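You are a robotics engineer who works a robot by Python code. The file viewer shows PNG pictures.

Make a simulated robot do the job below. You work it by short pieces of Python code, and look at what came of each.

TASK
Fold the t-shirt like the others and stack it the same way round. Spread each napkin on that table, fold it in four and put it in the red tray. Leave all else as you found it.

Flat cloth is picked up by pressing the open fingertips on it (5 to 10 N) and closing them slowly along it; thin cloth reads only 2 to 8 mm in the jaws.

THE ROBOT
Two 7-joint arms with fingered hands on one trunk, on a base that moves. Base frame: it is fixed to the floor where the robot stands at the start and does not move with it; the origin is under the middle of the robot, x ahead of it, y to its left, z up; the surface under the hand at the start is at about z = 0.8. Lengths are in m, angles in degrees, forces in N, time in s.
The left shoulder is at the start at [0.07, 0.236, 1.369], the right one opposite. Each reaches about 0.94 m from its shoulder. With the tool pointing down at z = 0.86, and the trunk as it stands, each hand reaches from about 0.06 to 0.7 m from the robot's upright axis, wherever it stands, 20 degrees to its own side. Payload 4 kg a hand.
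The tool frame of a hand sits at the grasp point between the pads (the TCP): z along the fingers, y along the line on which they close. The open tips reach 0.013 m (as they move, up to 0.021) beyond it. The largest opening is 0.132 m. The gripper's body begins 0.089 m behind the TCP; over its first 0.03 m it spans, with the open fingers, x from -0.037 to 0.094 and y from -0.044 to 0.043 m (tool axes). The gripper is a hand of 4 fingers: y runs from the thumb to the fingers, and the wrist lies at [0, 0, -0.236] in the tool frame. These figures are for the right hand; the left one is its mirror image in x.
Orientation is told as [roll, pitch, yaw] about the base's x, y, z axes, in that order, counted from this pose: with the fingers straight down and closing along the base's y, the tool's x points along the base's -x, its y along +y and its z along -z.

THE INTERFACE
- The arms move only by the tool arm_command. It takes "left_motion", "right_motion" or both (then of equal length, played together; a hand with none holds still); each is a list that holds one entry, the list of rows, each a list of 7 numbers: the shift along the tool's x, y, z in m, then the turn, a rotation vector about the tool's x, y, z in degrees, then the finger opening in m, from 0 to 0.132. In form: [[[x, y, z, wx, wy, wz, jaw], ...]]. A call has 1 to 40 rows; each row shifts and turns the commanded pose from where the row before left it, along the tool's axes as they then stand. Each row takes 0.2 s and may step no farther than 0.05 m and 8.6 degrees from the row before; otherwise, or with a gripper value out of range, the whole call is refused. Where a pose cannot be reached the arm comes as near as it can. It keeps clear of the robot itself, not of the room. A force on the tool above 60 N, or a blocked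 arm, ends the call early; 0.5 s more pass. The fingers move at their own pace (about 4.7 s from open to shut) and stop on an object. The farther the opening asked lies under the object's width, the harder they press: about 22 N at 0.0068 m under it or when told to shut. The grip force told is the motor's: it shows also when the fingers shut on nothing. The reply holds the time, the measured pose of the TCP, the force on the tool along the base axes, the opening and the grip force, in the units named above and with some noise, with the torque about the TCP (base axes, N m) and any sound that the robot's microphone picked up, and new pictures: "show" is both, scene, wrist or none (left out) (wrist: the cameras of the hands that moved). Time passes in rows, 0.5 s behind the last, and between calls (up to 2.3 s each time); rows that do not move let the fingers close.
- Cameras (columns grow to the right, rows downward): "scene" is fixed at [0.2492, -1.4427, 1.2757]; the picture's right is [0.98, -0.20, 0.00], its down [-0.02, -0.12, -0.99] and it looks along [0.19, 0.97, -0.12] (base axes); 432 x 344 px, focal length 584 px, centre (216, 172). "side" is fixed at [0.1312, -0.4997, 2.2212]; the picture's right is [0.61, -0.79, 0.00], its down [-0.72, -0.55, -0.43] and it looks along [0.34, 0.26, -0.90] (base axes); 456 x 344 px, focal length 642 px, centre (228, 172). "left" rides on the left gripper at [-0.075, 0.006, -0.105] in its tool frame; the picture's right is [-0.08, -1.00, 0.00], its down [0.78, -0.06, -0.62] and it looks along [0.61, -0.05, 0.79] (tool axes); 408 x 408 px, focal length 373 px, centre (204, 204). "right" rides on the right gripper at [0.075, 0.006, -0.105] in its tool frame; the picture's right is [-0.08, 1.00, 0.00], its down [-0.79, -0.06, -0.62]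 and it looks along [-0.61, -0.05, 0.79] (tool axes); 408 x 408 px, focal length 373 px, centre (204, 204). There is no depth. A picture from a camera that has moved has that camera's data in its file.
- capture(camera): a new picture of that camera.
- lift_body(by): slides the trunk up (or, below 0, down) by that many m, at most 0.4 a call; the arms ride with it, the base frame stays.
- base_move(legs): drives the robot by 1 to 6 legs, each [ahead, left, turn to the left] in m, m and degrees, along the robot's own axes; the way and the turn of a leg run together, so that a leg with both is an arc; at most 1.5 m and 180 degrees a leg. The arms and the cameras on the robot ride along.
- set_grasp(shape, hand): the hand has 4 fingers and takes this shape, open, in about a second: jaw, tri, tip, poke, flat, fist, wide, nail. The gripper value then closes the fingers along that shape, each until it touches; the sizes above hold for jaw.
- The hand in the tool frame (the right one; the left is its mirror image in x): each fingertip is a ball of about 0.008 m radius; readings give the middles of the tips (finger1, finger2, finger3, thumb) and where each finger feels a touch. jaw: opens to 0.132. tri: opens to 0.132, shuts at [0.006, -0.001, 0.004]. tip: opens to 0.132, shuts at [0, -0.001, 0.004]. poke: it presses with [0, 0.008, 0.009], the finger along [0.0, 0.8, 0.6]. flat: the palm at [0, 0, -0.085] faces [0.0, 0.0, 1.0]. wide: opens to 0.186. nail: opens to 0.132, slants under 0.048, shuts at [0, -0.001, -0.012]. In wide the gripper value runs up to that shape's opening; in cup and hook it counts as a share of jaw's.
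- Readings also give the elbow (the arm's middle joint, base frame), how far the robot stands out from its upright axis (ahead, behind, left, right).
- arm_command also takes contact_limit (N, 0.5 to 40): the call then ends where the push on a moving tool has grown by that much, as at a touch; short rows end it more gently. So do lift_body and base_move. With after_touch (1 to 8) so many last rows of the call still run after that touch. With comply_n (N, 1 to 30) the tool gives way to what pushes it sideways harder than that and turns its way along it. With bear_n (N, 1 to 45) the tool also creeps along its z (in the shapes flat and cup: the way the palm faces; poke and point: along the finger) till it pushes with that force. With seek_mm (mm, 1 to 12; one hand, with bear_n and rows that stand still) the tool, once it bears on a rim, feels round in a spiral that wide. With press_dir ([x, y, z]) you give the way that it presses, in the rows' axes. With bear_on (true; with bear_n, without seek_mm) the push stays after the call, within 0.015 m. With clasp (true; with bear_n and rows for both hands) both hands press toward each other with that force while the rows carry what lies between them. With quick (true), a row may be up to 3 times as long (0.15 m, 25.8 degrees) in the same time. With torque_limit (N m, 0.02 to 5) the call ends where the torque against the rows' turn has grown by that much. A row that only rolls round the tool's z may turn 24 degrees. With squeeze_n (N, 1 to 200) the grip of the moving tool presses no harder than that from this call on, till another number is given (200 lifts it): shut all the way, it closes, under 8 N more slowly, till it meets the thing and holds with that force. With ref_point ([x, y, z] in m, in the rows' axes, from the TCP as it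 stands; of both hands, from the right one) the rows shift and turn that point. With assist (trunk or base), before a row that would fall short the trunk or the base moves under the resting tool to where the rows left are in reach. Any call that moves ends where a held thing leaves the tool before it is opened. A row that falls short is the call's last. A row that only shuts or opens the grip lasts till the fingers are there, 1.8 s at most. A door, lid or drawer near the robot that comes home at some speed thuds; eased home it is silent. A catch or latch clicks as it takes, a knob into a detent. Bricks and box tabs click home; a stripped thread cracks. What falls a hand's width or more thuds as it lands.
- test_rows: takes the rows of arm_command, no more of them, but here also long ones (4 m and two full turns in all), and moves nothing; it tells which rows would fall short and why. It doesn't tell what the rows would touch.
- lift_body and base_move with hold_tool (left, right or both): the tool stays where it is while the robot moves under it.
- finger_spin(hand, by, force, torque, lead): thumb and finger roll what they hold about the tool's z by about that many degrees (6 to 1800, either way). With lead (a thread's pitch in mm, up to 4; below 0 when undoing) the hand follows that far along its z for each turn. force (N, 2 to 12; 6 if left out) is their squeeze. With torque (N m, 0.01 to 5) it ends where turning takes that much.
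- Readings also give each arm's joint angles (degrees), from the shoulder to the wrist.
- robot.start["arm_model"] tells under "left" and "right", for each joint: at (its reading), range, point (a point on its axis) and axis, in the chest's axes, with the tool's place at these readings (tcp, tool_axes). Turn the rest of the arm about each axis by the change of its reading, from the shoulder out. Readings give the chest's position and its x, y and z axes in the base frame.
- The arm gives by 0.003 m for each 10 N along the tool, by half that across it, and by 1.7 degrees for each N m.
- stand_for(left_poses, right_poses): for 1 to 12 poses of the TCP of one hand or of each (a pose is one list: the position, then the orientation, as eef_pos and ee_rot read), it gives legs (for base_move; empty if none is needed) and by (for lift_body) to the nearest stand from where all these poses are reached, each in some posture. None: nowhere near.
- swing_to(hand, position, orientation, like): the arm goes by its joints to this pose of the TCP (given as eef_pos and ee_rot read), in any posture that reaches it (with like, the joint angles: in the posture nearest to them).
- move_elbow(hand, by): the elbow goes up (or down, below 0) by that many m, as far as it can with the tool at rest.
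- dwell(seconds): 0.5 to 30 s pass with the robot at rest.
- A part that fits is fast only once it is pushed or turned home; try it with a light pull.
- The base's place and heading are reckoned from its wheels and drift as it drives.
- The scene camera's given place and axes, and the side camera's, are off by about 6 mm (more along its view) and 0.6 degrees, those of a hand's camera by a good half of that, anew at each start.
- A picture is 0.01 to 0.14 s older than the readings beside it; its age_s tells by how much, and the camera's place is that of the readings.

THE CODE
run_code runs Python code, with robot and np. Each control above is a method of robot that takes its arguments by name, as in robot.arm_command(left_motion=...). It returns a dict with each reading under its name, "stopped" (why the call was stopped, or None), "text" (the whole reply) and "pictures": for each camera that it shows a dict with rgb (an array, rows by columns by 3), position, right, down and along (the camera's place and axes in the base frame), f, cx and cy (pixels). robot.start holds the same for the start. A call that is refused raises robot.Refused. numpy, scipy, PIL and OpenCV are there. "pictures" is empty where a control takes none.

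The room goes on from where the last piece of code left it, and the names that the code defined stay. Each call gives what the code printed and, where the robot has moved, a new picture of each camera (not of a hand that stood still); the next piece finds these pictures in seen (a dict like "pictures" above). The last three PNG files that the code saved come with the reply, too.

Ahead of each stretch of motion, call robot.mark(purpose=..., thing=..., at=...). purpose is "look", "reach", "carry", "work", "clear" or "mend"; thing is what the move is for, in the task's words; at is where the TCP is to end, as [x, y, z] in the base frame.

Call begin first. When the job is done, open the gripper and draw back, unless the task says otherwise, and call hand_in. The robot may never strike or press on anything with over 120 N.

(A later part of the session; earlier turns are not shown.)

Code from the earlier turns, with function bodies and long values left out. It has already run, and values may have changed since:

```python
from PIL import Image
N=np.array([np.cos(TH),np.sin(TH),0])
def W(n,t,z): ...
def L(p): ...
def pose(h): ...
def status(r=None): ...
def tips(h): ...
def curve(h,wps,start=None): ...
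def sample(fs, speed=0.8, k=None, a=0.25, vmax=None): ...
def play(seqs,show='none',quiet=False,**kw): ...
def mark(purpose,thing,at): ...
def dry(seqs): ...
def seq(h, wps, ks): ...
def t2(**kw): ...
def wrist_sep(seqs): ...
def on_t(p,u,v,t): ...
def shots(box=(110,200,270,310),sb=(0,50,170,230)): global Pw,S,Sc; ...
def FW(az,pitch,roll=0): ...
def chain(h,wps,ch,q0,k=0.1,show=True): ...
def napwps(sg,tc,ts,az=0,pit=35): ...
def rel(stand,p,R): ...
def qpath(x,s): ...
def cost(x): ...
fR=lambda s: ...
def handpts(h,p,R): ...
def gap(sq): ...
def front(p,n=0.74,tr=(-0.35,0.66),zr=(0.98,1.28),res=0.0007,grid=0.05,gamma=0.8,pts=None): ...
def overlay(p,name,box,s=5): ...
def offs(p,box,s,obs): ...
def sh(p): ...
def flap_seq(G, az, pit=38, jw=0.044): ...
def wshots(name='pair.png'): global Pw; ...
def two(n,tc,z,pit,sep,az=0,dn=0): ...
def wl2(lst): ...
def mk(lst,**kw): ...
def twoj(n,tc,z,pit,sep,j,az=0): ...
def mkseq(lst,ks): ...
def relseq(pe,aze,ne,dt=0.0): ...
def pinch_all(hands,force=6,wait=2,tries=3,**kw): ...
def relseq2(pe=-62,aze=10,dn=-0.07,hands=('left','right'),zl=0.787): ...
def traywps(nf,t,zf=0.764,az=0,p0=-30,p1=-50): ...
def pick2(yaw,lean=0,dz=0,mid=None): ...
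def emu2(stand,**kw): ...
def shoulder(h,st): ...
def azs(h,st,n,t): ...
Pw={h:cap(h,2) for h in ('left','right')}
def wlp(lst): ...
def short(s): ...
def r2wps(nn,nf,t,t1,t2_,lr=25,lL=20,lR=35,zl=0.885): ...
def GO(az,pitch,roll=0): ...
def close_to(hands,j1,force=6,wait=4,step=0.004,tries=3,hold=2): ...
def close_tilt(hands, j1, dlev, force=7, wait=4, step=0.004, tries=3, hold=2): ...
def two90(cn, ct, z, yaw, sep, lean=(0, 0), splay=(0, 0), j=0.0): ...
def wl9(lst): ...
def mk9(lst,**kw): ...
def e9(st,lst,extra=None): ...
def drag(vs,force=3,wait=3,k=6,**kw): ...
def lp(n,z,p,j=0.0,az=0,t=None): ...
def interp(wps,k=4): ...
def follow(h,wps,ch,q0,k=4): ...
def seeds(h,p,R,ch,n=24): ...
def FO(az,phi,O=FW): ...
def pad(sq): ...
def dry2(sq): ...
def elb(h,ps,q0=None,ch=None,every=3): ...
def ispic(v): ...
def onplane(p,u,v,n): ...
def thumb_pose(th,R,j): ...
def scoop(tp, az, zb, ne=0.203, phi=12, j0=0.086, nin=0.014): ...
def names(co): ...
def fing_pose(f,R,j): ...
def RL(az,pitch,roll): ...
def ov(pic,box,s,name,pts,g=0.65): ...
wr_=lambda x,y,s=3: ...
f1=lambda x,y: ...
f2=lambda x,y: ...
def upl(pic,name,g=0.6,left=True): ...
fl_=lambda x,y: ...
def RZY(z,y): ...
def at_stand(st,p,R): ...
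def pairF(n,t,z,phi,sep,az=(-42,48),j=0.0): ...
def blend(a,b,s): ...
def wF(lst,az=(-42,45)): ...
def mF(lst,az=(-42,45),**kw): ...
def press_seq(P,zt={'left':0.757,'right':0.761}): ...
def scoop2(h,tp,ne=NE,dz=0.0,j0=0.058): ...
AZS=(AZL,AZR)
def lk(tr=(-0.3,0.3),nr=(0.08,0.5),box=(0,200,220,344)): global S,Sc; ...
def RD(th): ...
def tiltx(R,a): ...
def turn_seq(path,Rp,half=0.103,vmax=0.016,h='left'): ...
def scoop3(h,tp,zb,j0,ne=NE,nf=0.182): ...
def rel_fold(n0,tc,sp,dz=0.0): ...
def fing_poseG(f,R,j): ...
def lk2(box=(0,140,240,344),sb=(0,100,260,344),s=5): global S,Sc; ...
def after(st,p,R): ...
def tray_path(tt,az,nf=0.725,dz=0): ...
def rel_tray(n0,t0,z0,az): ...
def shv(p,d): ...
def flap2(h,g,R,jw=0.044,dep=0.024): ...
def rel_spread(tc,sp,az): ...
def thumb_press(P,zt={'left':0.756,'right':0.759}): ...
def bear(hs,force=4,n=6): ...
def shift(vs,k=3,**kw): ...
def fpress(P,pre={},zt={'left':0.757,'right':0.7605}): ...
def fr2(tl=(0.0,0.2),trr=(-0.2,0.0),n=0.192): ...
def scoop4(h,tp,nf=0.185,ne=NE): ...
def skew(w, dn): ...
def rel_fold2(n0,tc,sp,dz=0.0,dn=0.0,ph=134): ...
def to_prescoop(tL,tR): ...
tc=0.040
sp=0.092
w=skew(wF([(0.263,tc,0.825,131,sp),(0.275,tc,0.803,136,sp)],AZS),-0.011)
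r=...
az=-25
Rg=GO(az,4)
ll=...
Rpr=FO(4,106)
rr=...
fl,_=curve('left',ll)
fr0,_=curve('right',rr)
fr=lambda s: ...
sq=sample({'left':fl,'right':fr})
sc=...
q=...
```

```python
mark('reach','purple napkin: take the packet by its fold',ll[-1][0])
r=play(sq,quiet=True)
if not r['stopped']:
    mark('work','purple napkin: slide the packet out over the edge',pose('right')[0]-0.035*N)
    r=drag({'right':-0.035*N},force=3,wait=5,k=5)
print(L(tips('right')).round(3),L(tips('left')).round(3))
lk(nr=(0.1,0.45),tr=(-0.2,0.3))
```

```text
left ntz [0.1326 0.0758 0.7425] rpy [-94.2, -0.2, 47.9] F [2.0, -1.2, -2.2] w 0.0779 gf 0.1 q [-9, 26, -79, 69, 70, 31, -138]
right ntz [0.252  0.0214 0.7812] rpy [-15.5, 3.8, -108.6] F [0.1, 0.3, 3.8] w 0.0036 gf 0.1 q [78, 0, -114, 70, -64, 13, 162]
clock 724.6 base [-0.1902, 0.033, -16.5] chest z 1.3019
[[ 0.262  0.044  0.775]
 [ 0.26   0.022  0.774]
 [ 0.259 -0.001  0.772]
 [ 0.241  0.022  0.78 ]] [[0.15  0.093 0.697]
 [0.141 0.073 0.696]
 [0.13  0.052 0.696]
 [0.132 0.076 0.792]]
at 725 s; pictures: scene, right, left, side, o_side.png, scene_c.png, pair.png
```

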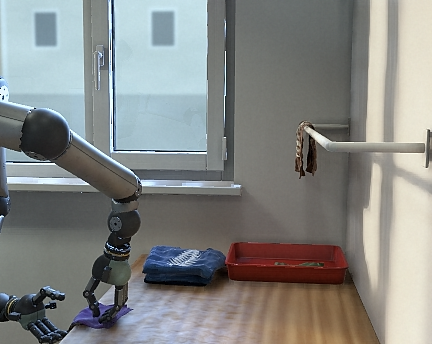

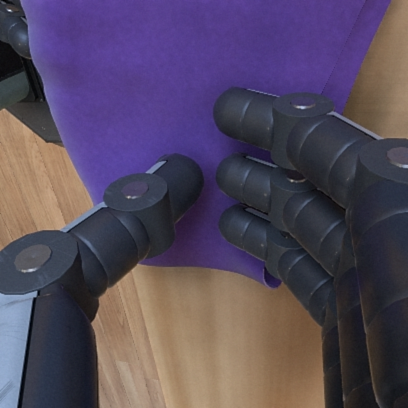

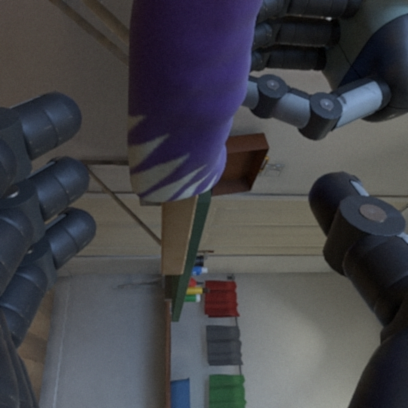

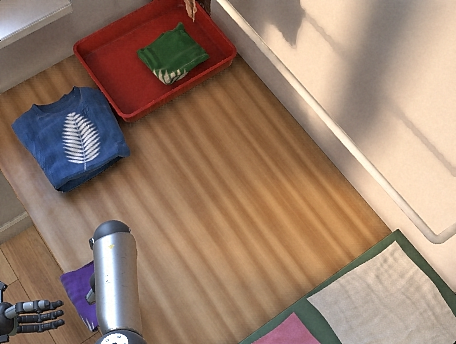

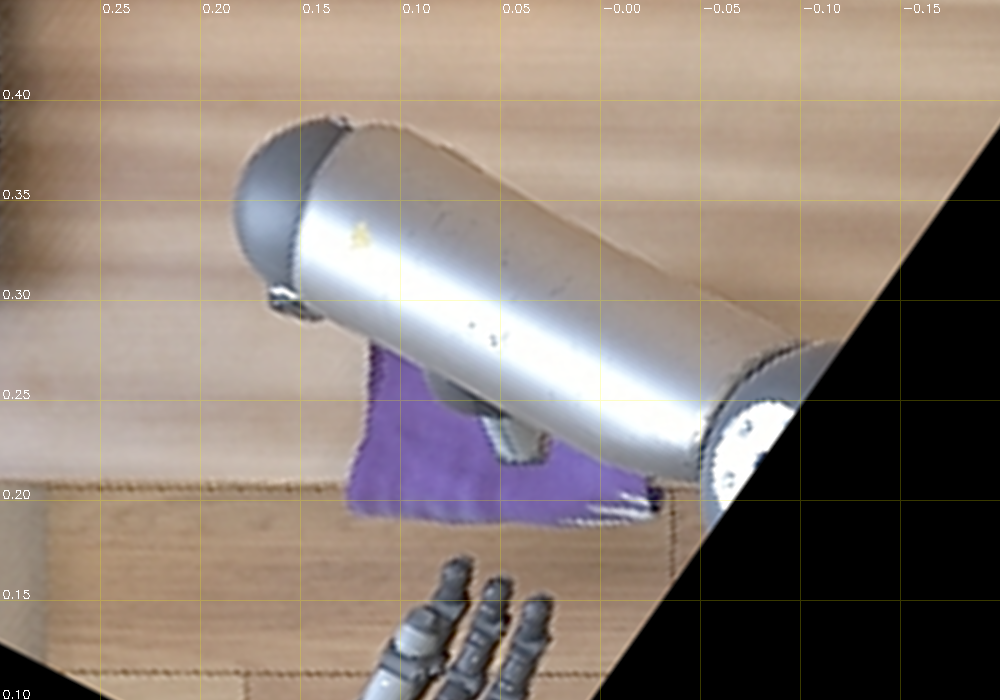

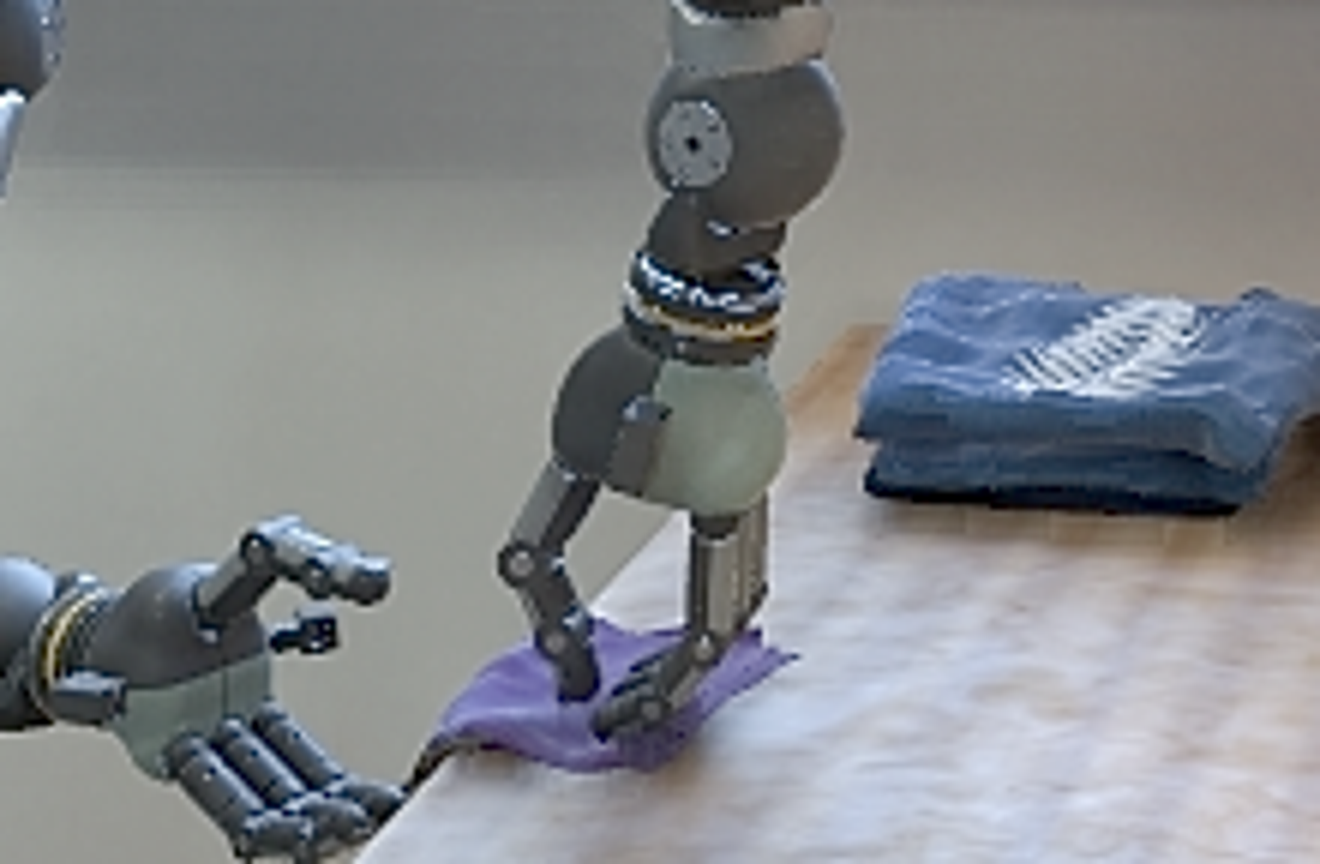

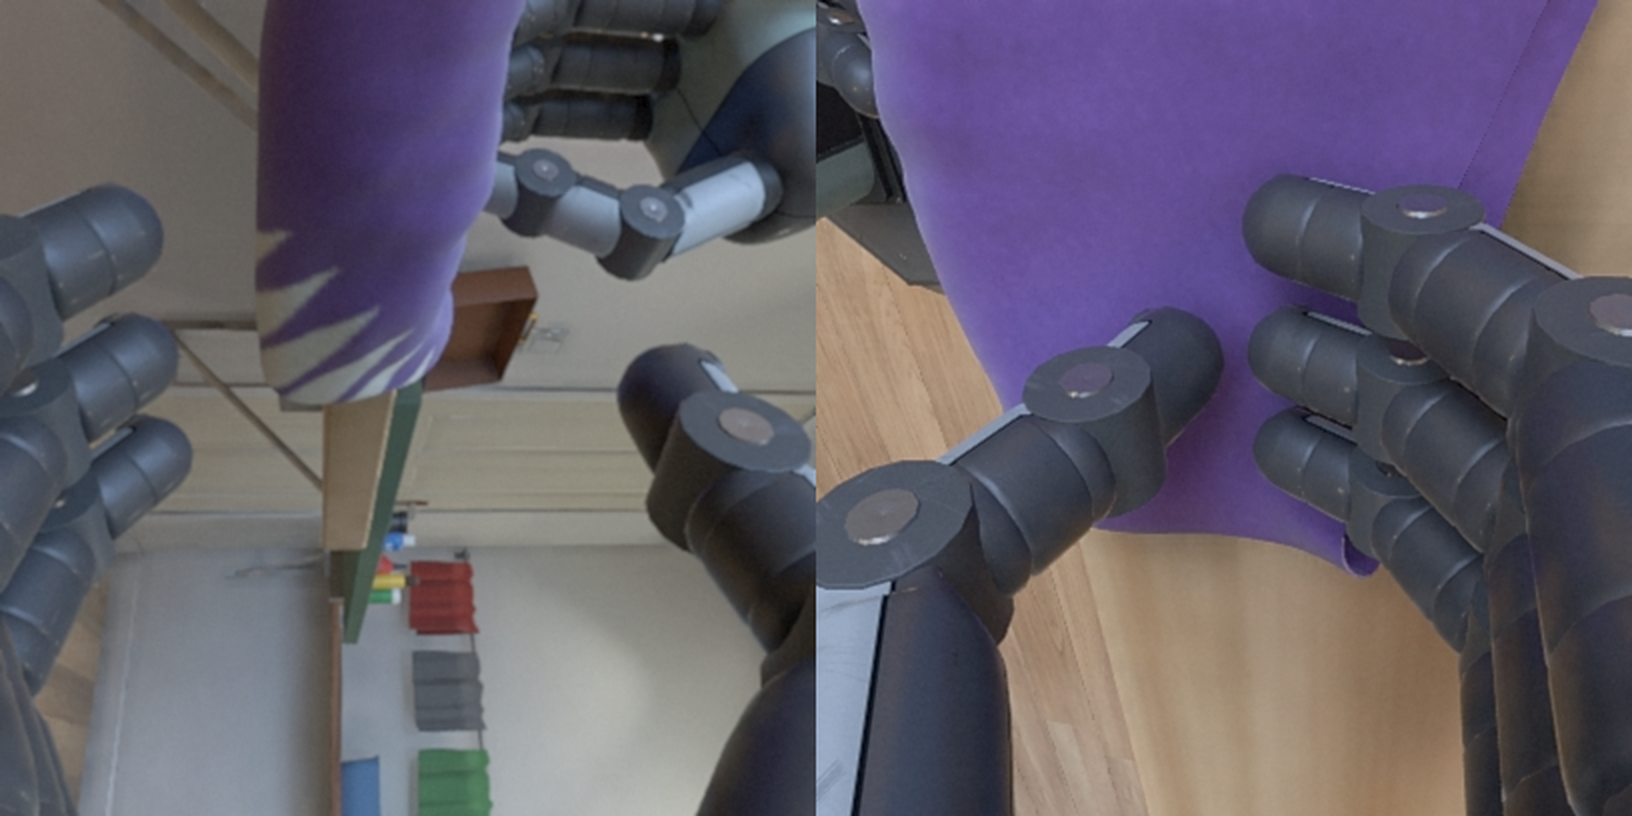

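```python
Image.fromarray(front(Pw['left'],n=0.187,tr=(-0.08,0.17),zr=(0.66,0.80),res=0.00025,grid=0.02,gamma=0.6)).save('o2.png')
```

```text
at 725 s; pictures: o2.png
```

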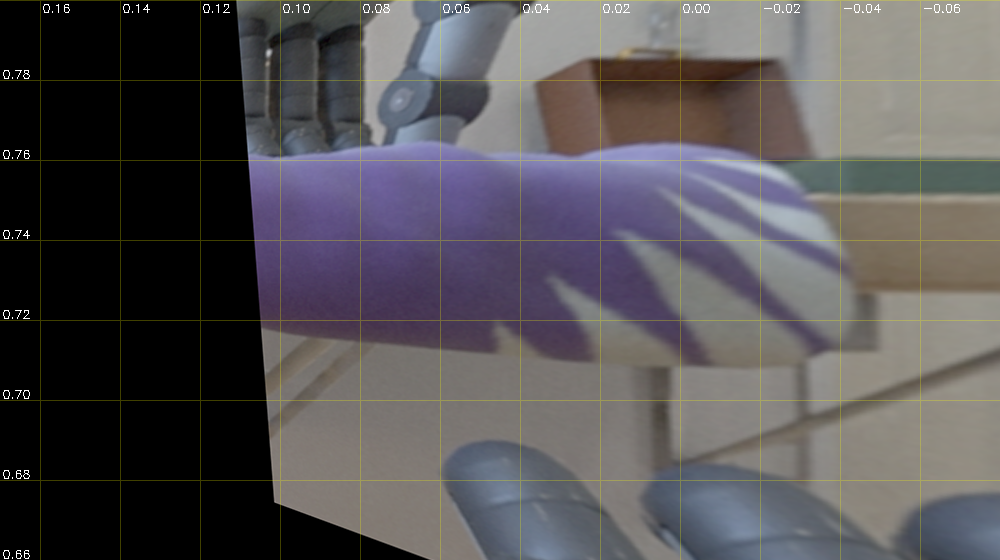

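```python
def scoopG(tp,az=-25,zb=0.711):
    k=[(0.213,zb-0.017,0.08,4),(0.211,0.716,0.062,3),(0.189,0.722,0.056,1),(0.175,0.736,0.044,-2),(0.173,0.752,0.026,-6)]
    return {'left':seq('left',[fing_pose(W(n,tp,z),GO(az,p),j) for n,z,j,p in k],[5,3,3,3,3])}
sq=scoopG(0.044)
if dry(sq):
    mark('reach','purple napkin: fingers under the fold',sq['left'][-1][0])
    r=play(sq,contact_limit=10)
lk(nr=(0.1,0.45),tr=(-0.2,0.3))
```

```text
17 every row is in reach
left 
left ntz [0.17   0.0454 0.7731] rpy [-84.2, 0.2, 47.5] F [1.9, -0.9, -2.5] w 0.0294 gf 4.7 q [-3, 34, -83, 91, 60, 11, -151]
right ntz [0.2519 0.0213 0.7812] rpy [-15.6, 3.8, -108.6] F [-0.6, 0.5, 4.3] w 0.004 gf 0.1 q [78, 0, -114, 70, -64, 13, 162]
clock 730.9 base [-0.1902, 0.033, -16.5] chest z 1.3019
at 731 s; pictures: scene, left, side, o_side.png, scene_c.png, pair.png
```

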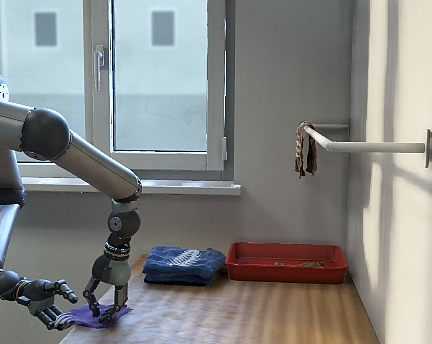

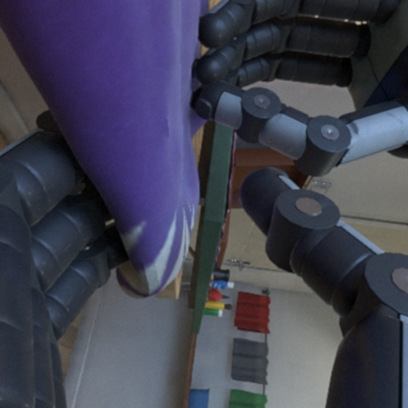

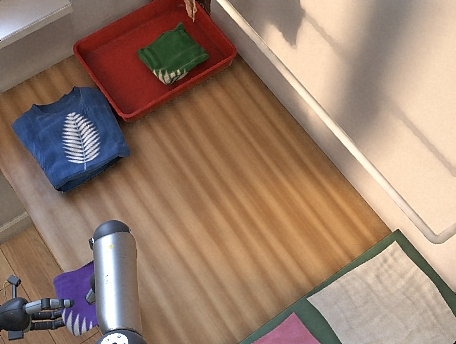

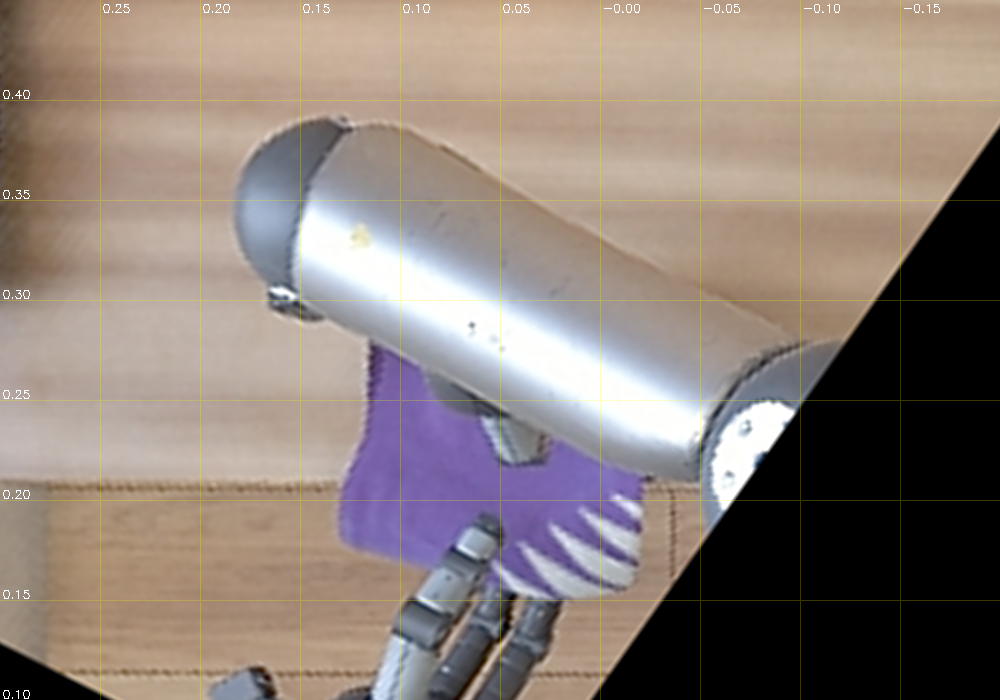

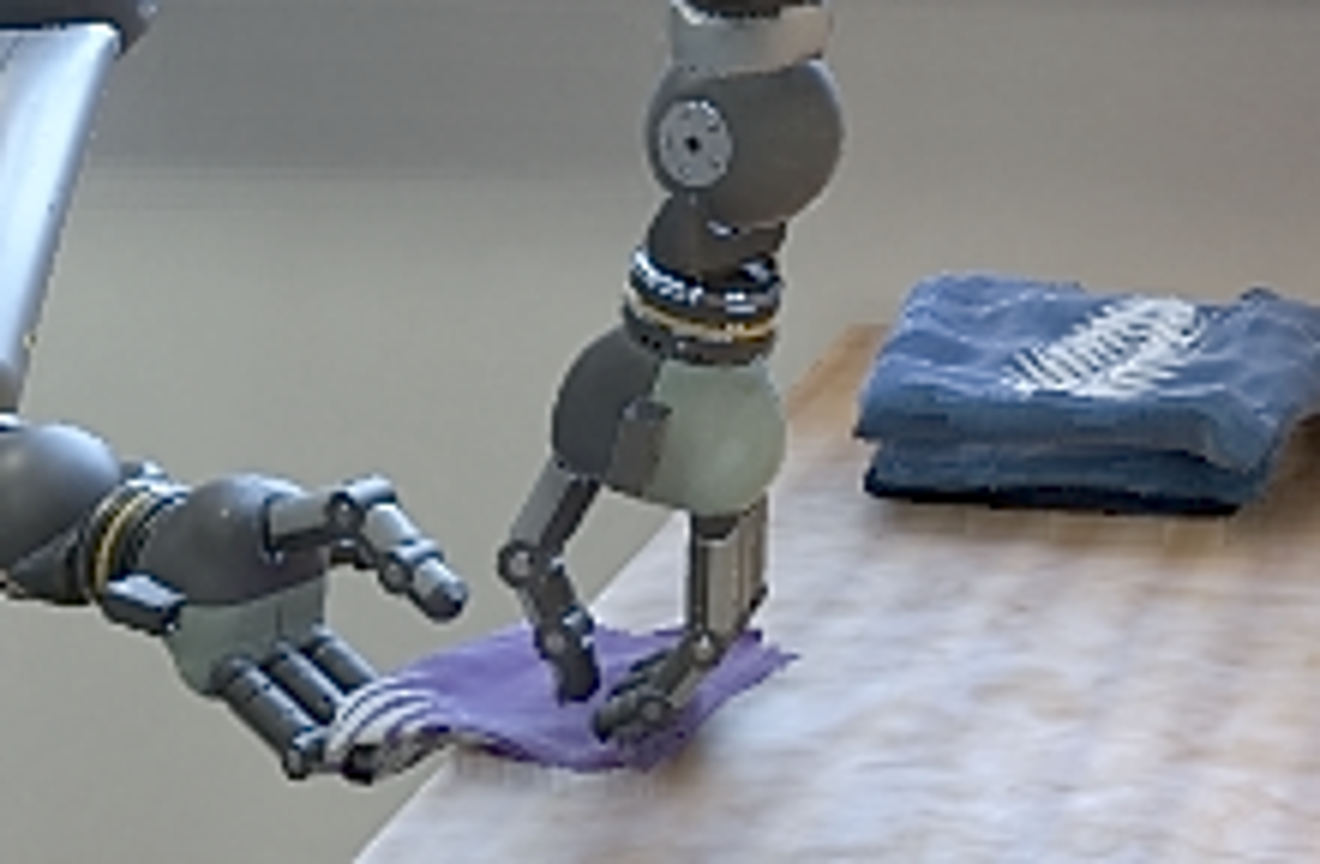

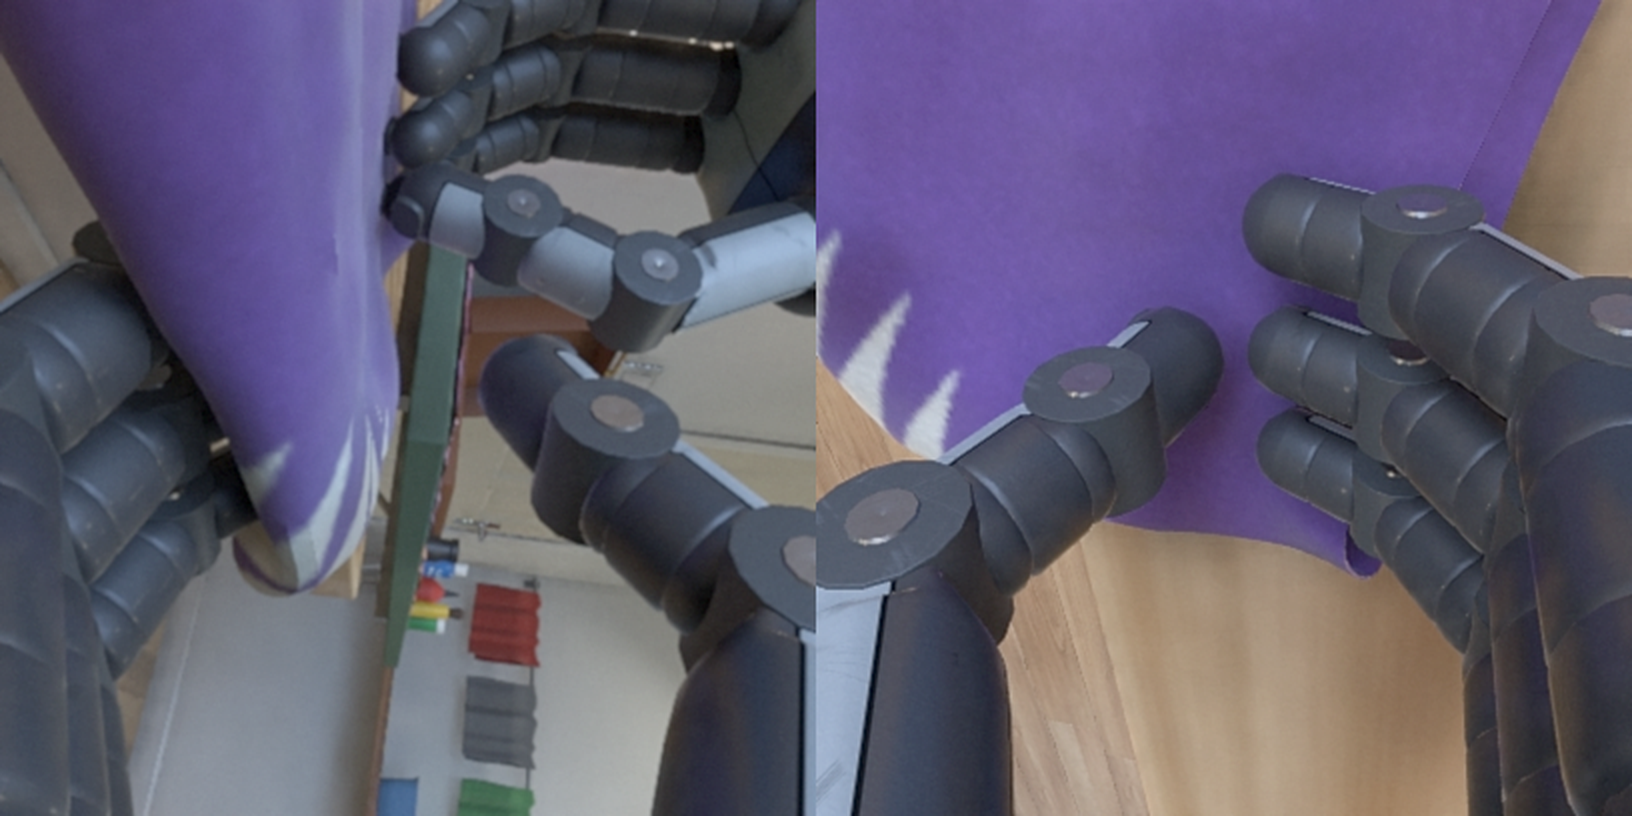

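```python
import inspect
status()
```

```text
left ntz [0.17   0.0454 0.7731] rpy [-84.2, 0.2, 47.5] F [1.9, -0.9, -2.5] w 0.0294 gf 4.7 q [-3, 34, -83, 91, 60, 11, -151]
right ntz [0.2519 0.0213 0.7812] rpy [-15.6, 3.8, -108.6] F [-0.6, 0.5, 4.3] w 0.004 gf 0.1 q [78, 0, -114, 70, -64, 13, 162]
clock 730.9 base [-0.1902, 0.033, -16.5] chest z 1.3019
at 731 s; pictures: none, as the robot has not moved
```

```python
mark('reach','purple napkin',W(0.173,0.044,0.764))
r=play({'left':seq('left',[(W(0.173,0.044,0.764),GO(-25,-8),0)]*2,[6,3])},squeeze_n=5)
lk2()
```

```text
left ntz [0.1736 0.0439 0.7646] rpy [-81.8, 0.1, 47.6] F [1.7, -1.1, -2.4] w 0.0 gf 4.7 q [-3, 34, -83, 92, 58, 9, -152]
right ntz [0.2521 0.0213 0.7816] rpy [-15.6, 3.8, -108.6] F [-0.3, 0.5, 4.9] w 0.0033 gf 0.0 q [78, 0, -114, 70, -64, 13, 162]
clock 733.2 base [-0.1902, 0.033, -16.5] chest z 1.3019
at 733 s; pictures: scene, left, side, side.png, scene_c.png, pair.png
```

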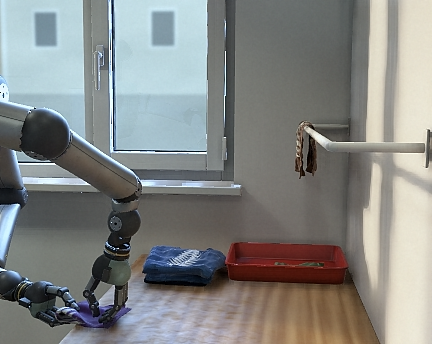

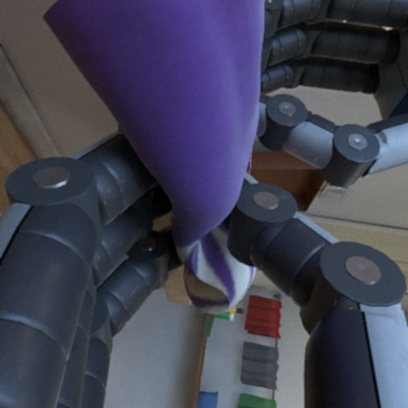

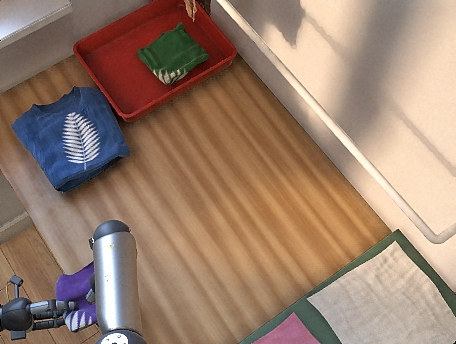

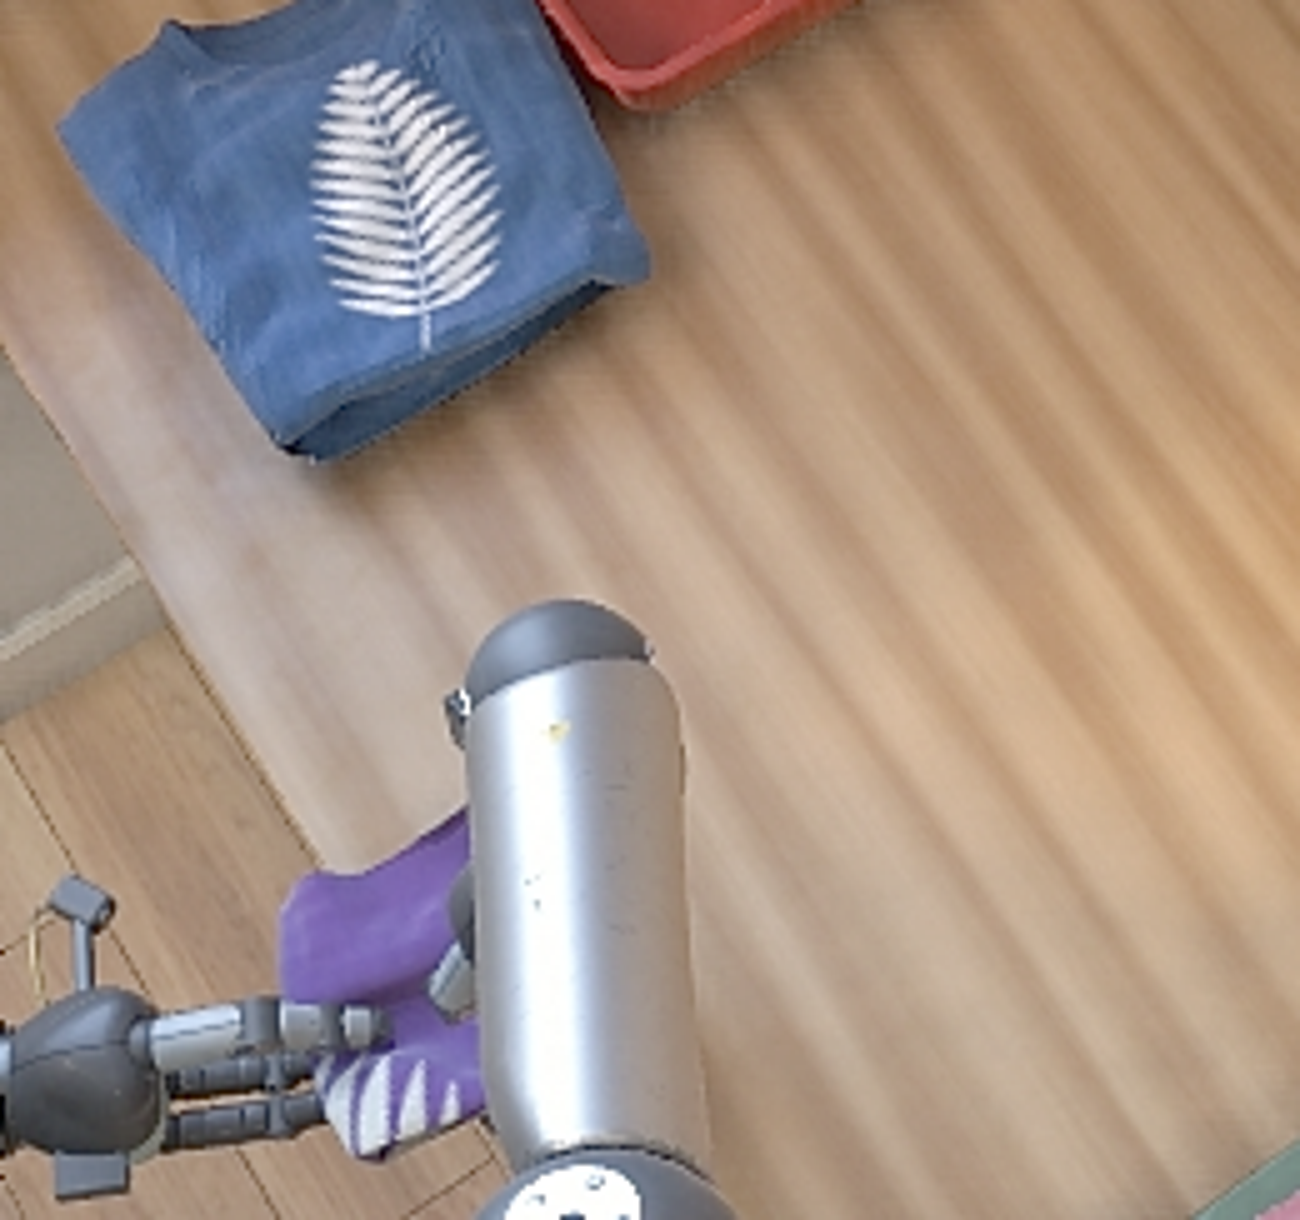

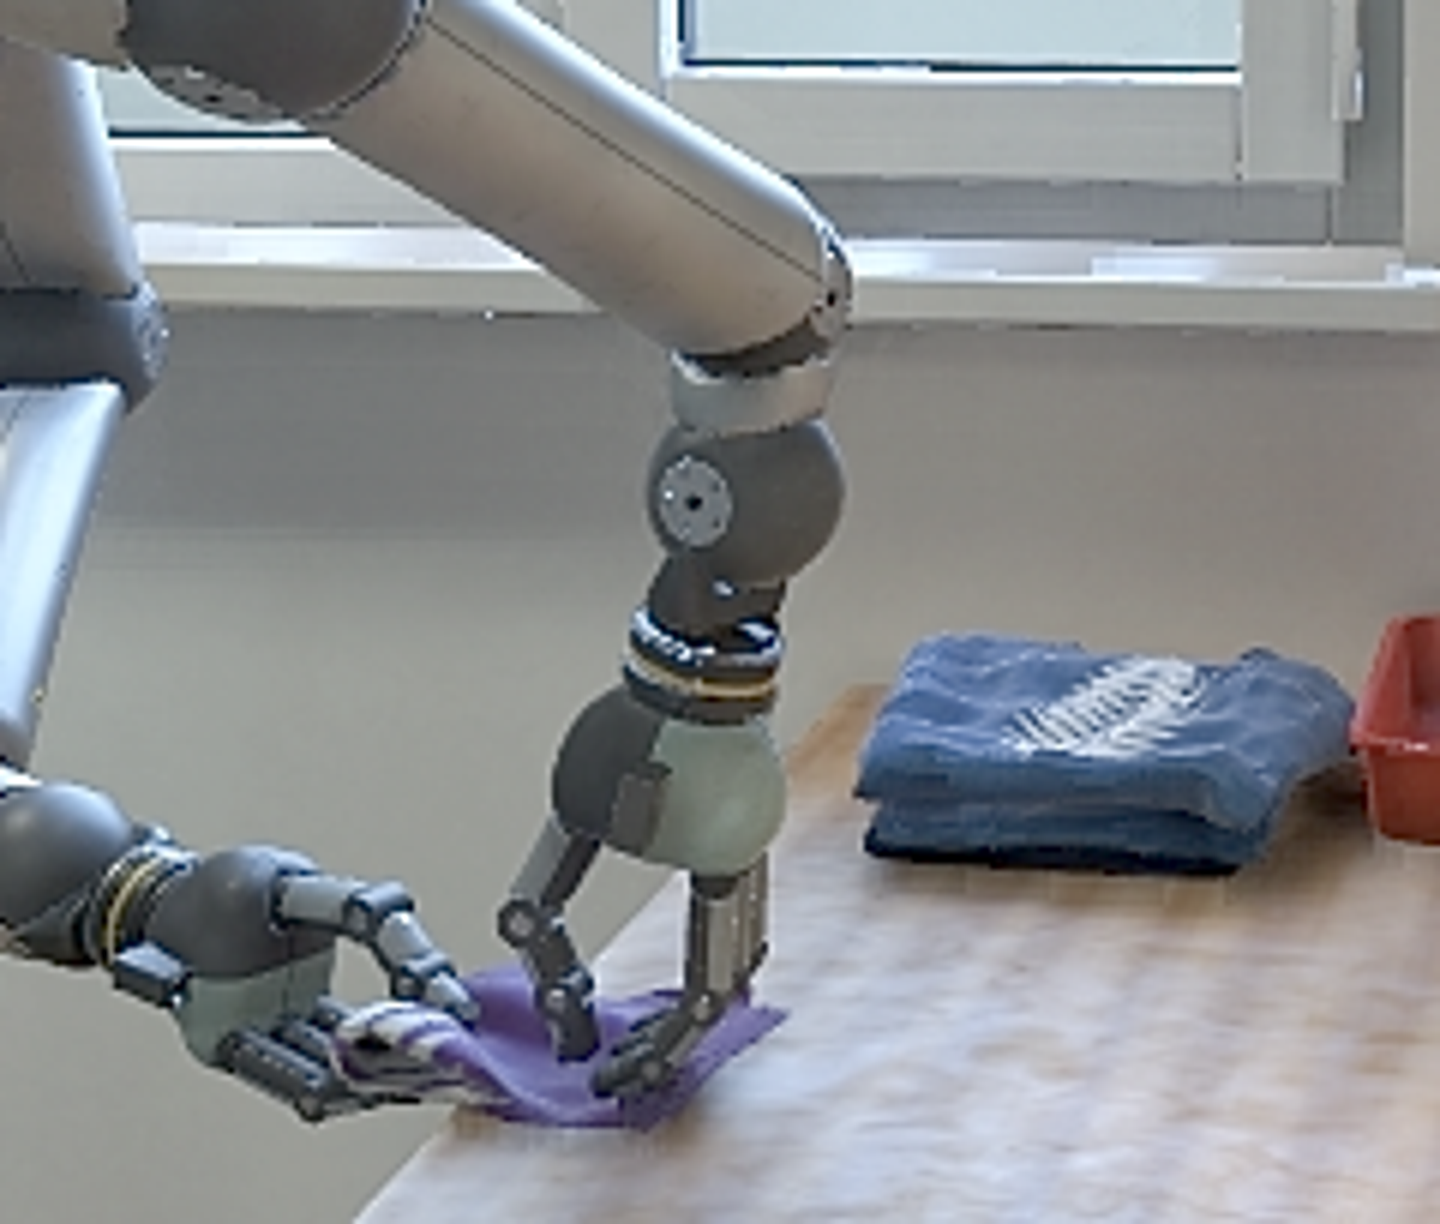

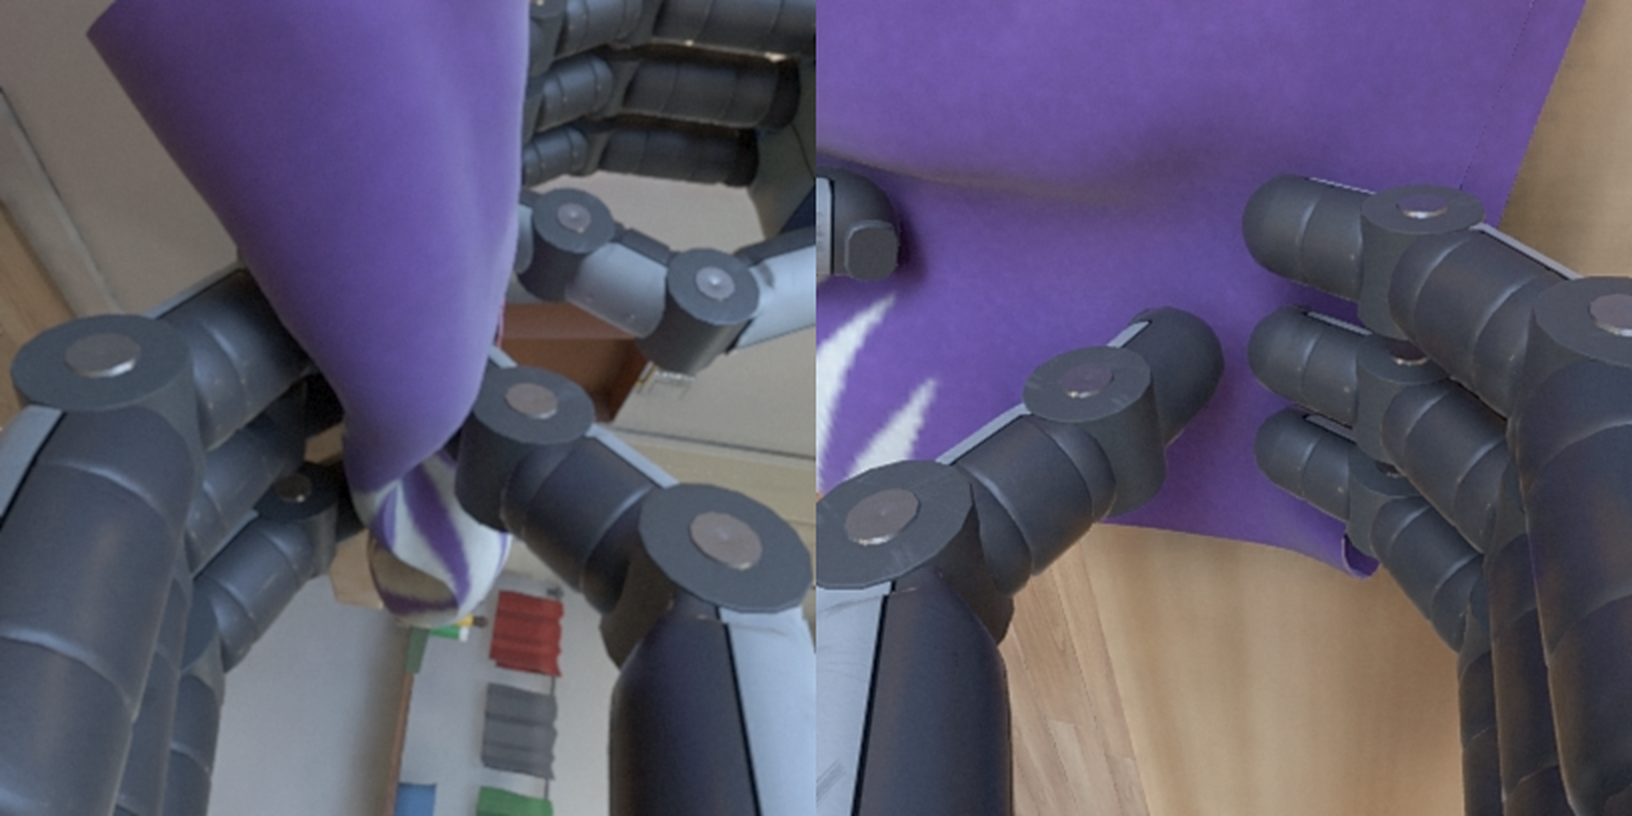

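```python
wr=[(W(0.262,0.015,0.81),Rpr,0.004),(W(0.33,-0.10,0.90),FO(15,65),0.02),(W(0.37,-0.19,1.0),FW(6,10),0.04)]
wl=[(W(0.171,.043,.785),GO(-25,-14),0),(W(0.185,.05,.84),GO(-25,-27),0),(W(0.25,.09,.92),GO(-22,-38),0),(W(0.36,.18,.965),GO(-10,-42),0)]
sr=seq('right',wr,[3,7,9]); sl=[pose('left')+(0,)]*4+seq('left',wl,[3,4,5,6])
sq=pad({'left':sl,'right':sr});dry2(sq)
```

```text
22 every row is in reach
left
at 733 s; pictures: scene, side
```

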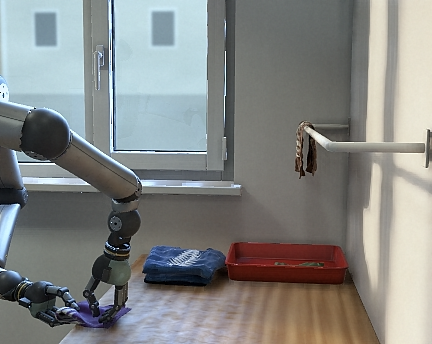

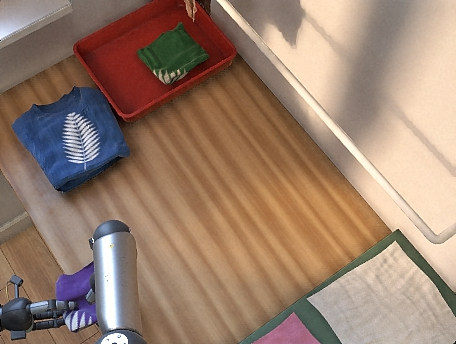

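```python
fr_,_=curve('right',wr);fl_,_=curve('left',wl)
fl2=lambda s:fl_(max(0,(s-0.2)/0.8))
sq=sample({'left':fl2,'right':fr_},vmax=0.028);print(len(sq['left']))
mark('carry','purple napkin',wl[-1][0])
r=play(sq)
lk2(box=(0,120,260,344),sb=(0,60,260,344),s=4)
```

```text
23
left ntz [0.3586 0.1796 0.9649] rpy [-47.9, 0.0, 63.1] F [0.7, -0.8, -1.6] w 0.0 gf 4.4 q [34, 58, -51, 129, -44, -56, -76]
right ntz [ 0.3702 -0.1893  0.9974] rpy [99.8, 0.2, -101.1] F [-0.6, -4.1, -2.0] w 0.038 gf 0.0 q [33, 44, -99, 109, 83, -15, 29]
clock 739.2 base [-0.1902, 0.033, -16.5] chest z 1.3015
at 740 s; pictures: scene, right, left, side, side.png, scene_c.png, pair.png
```

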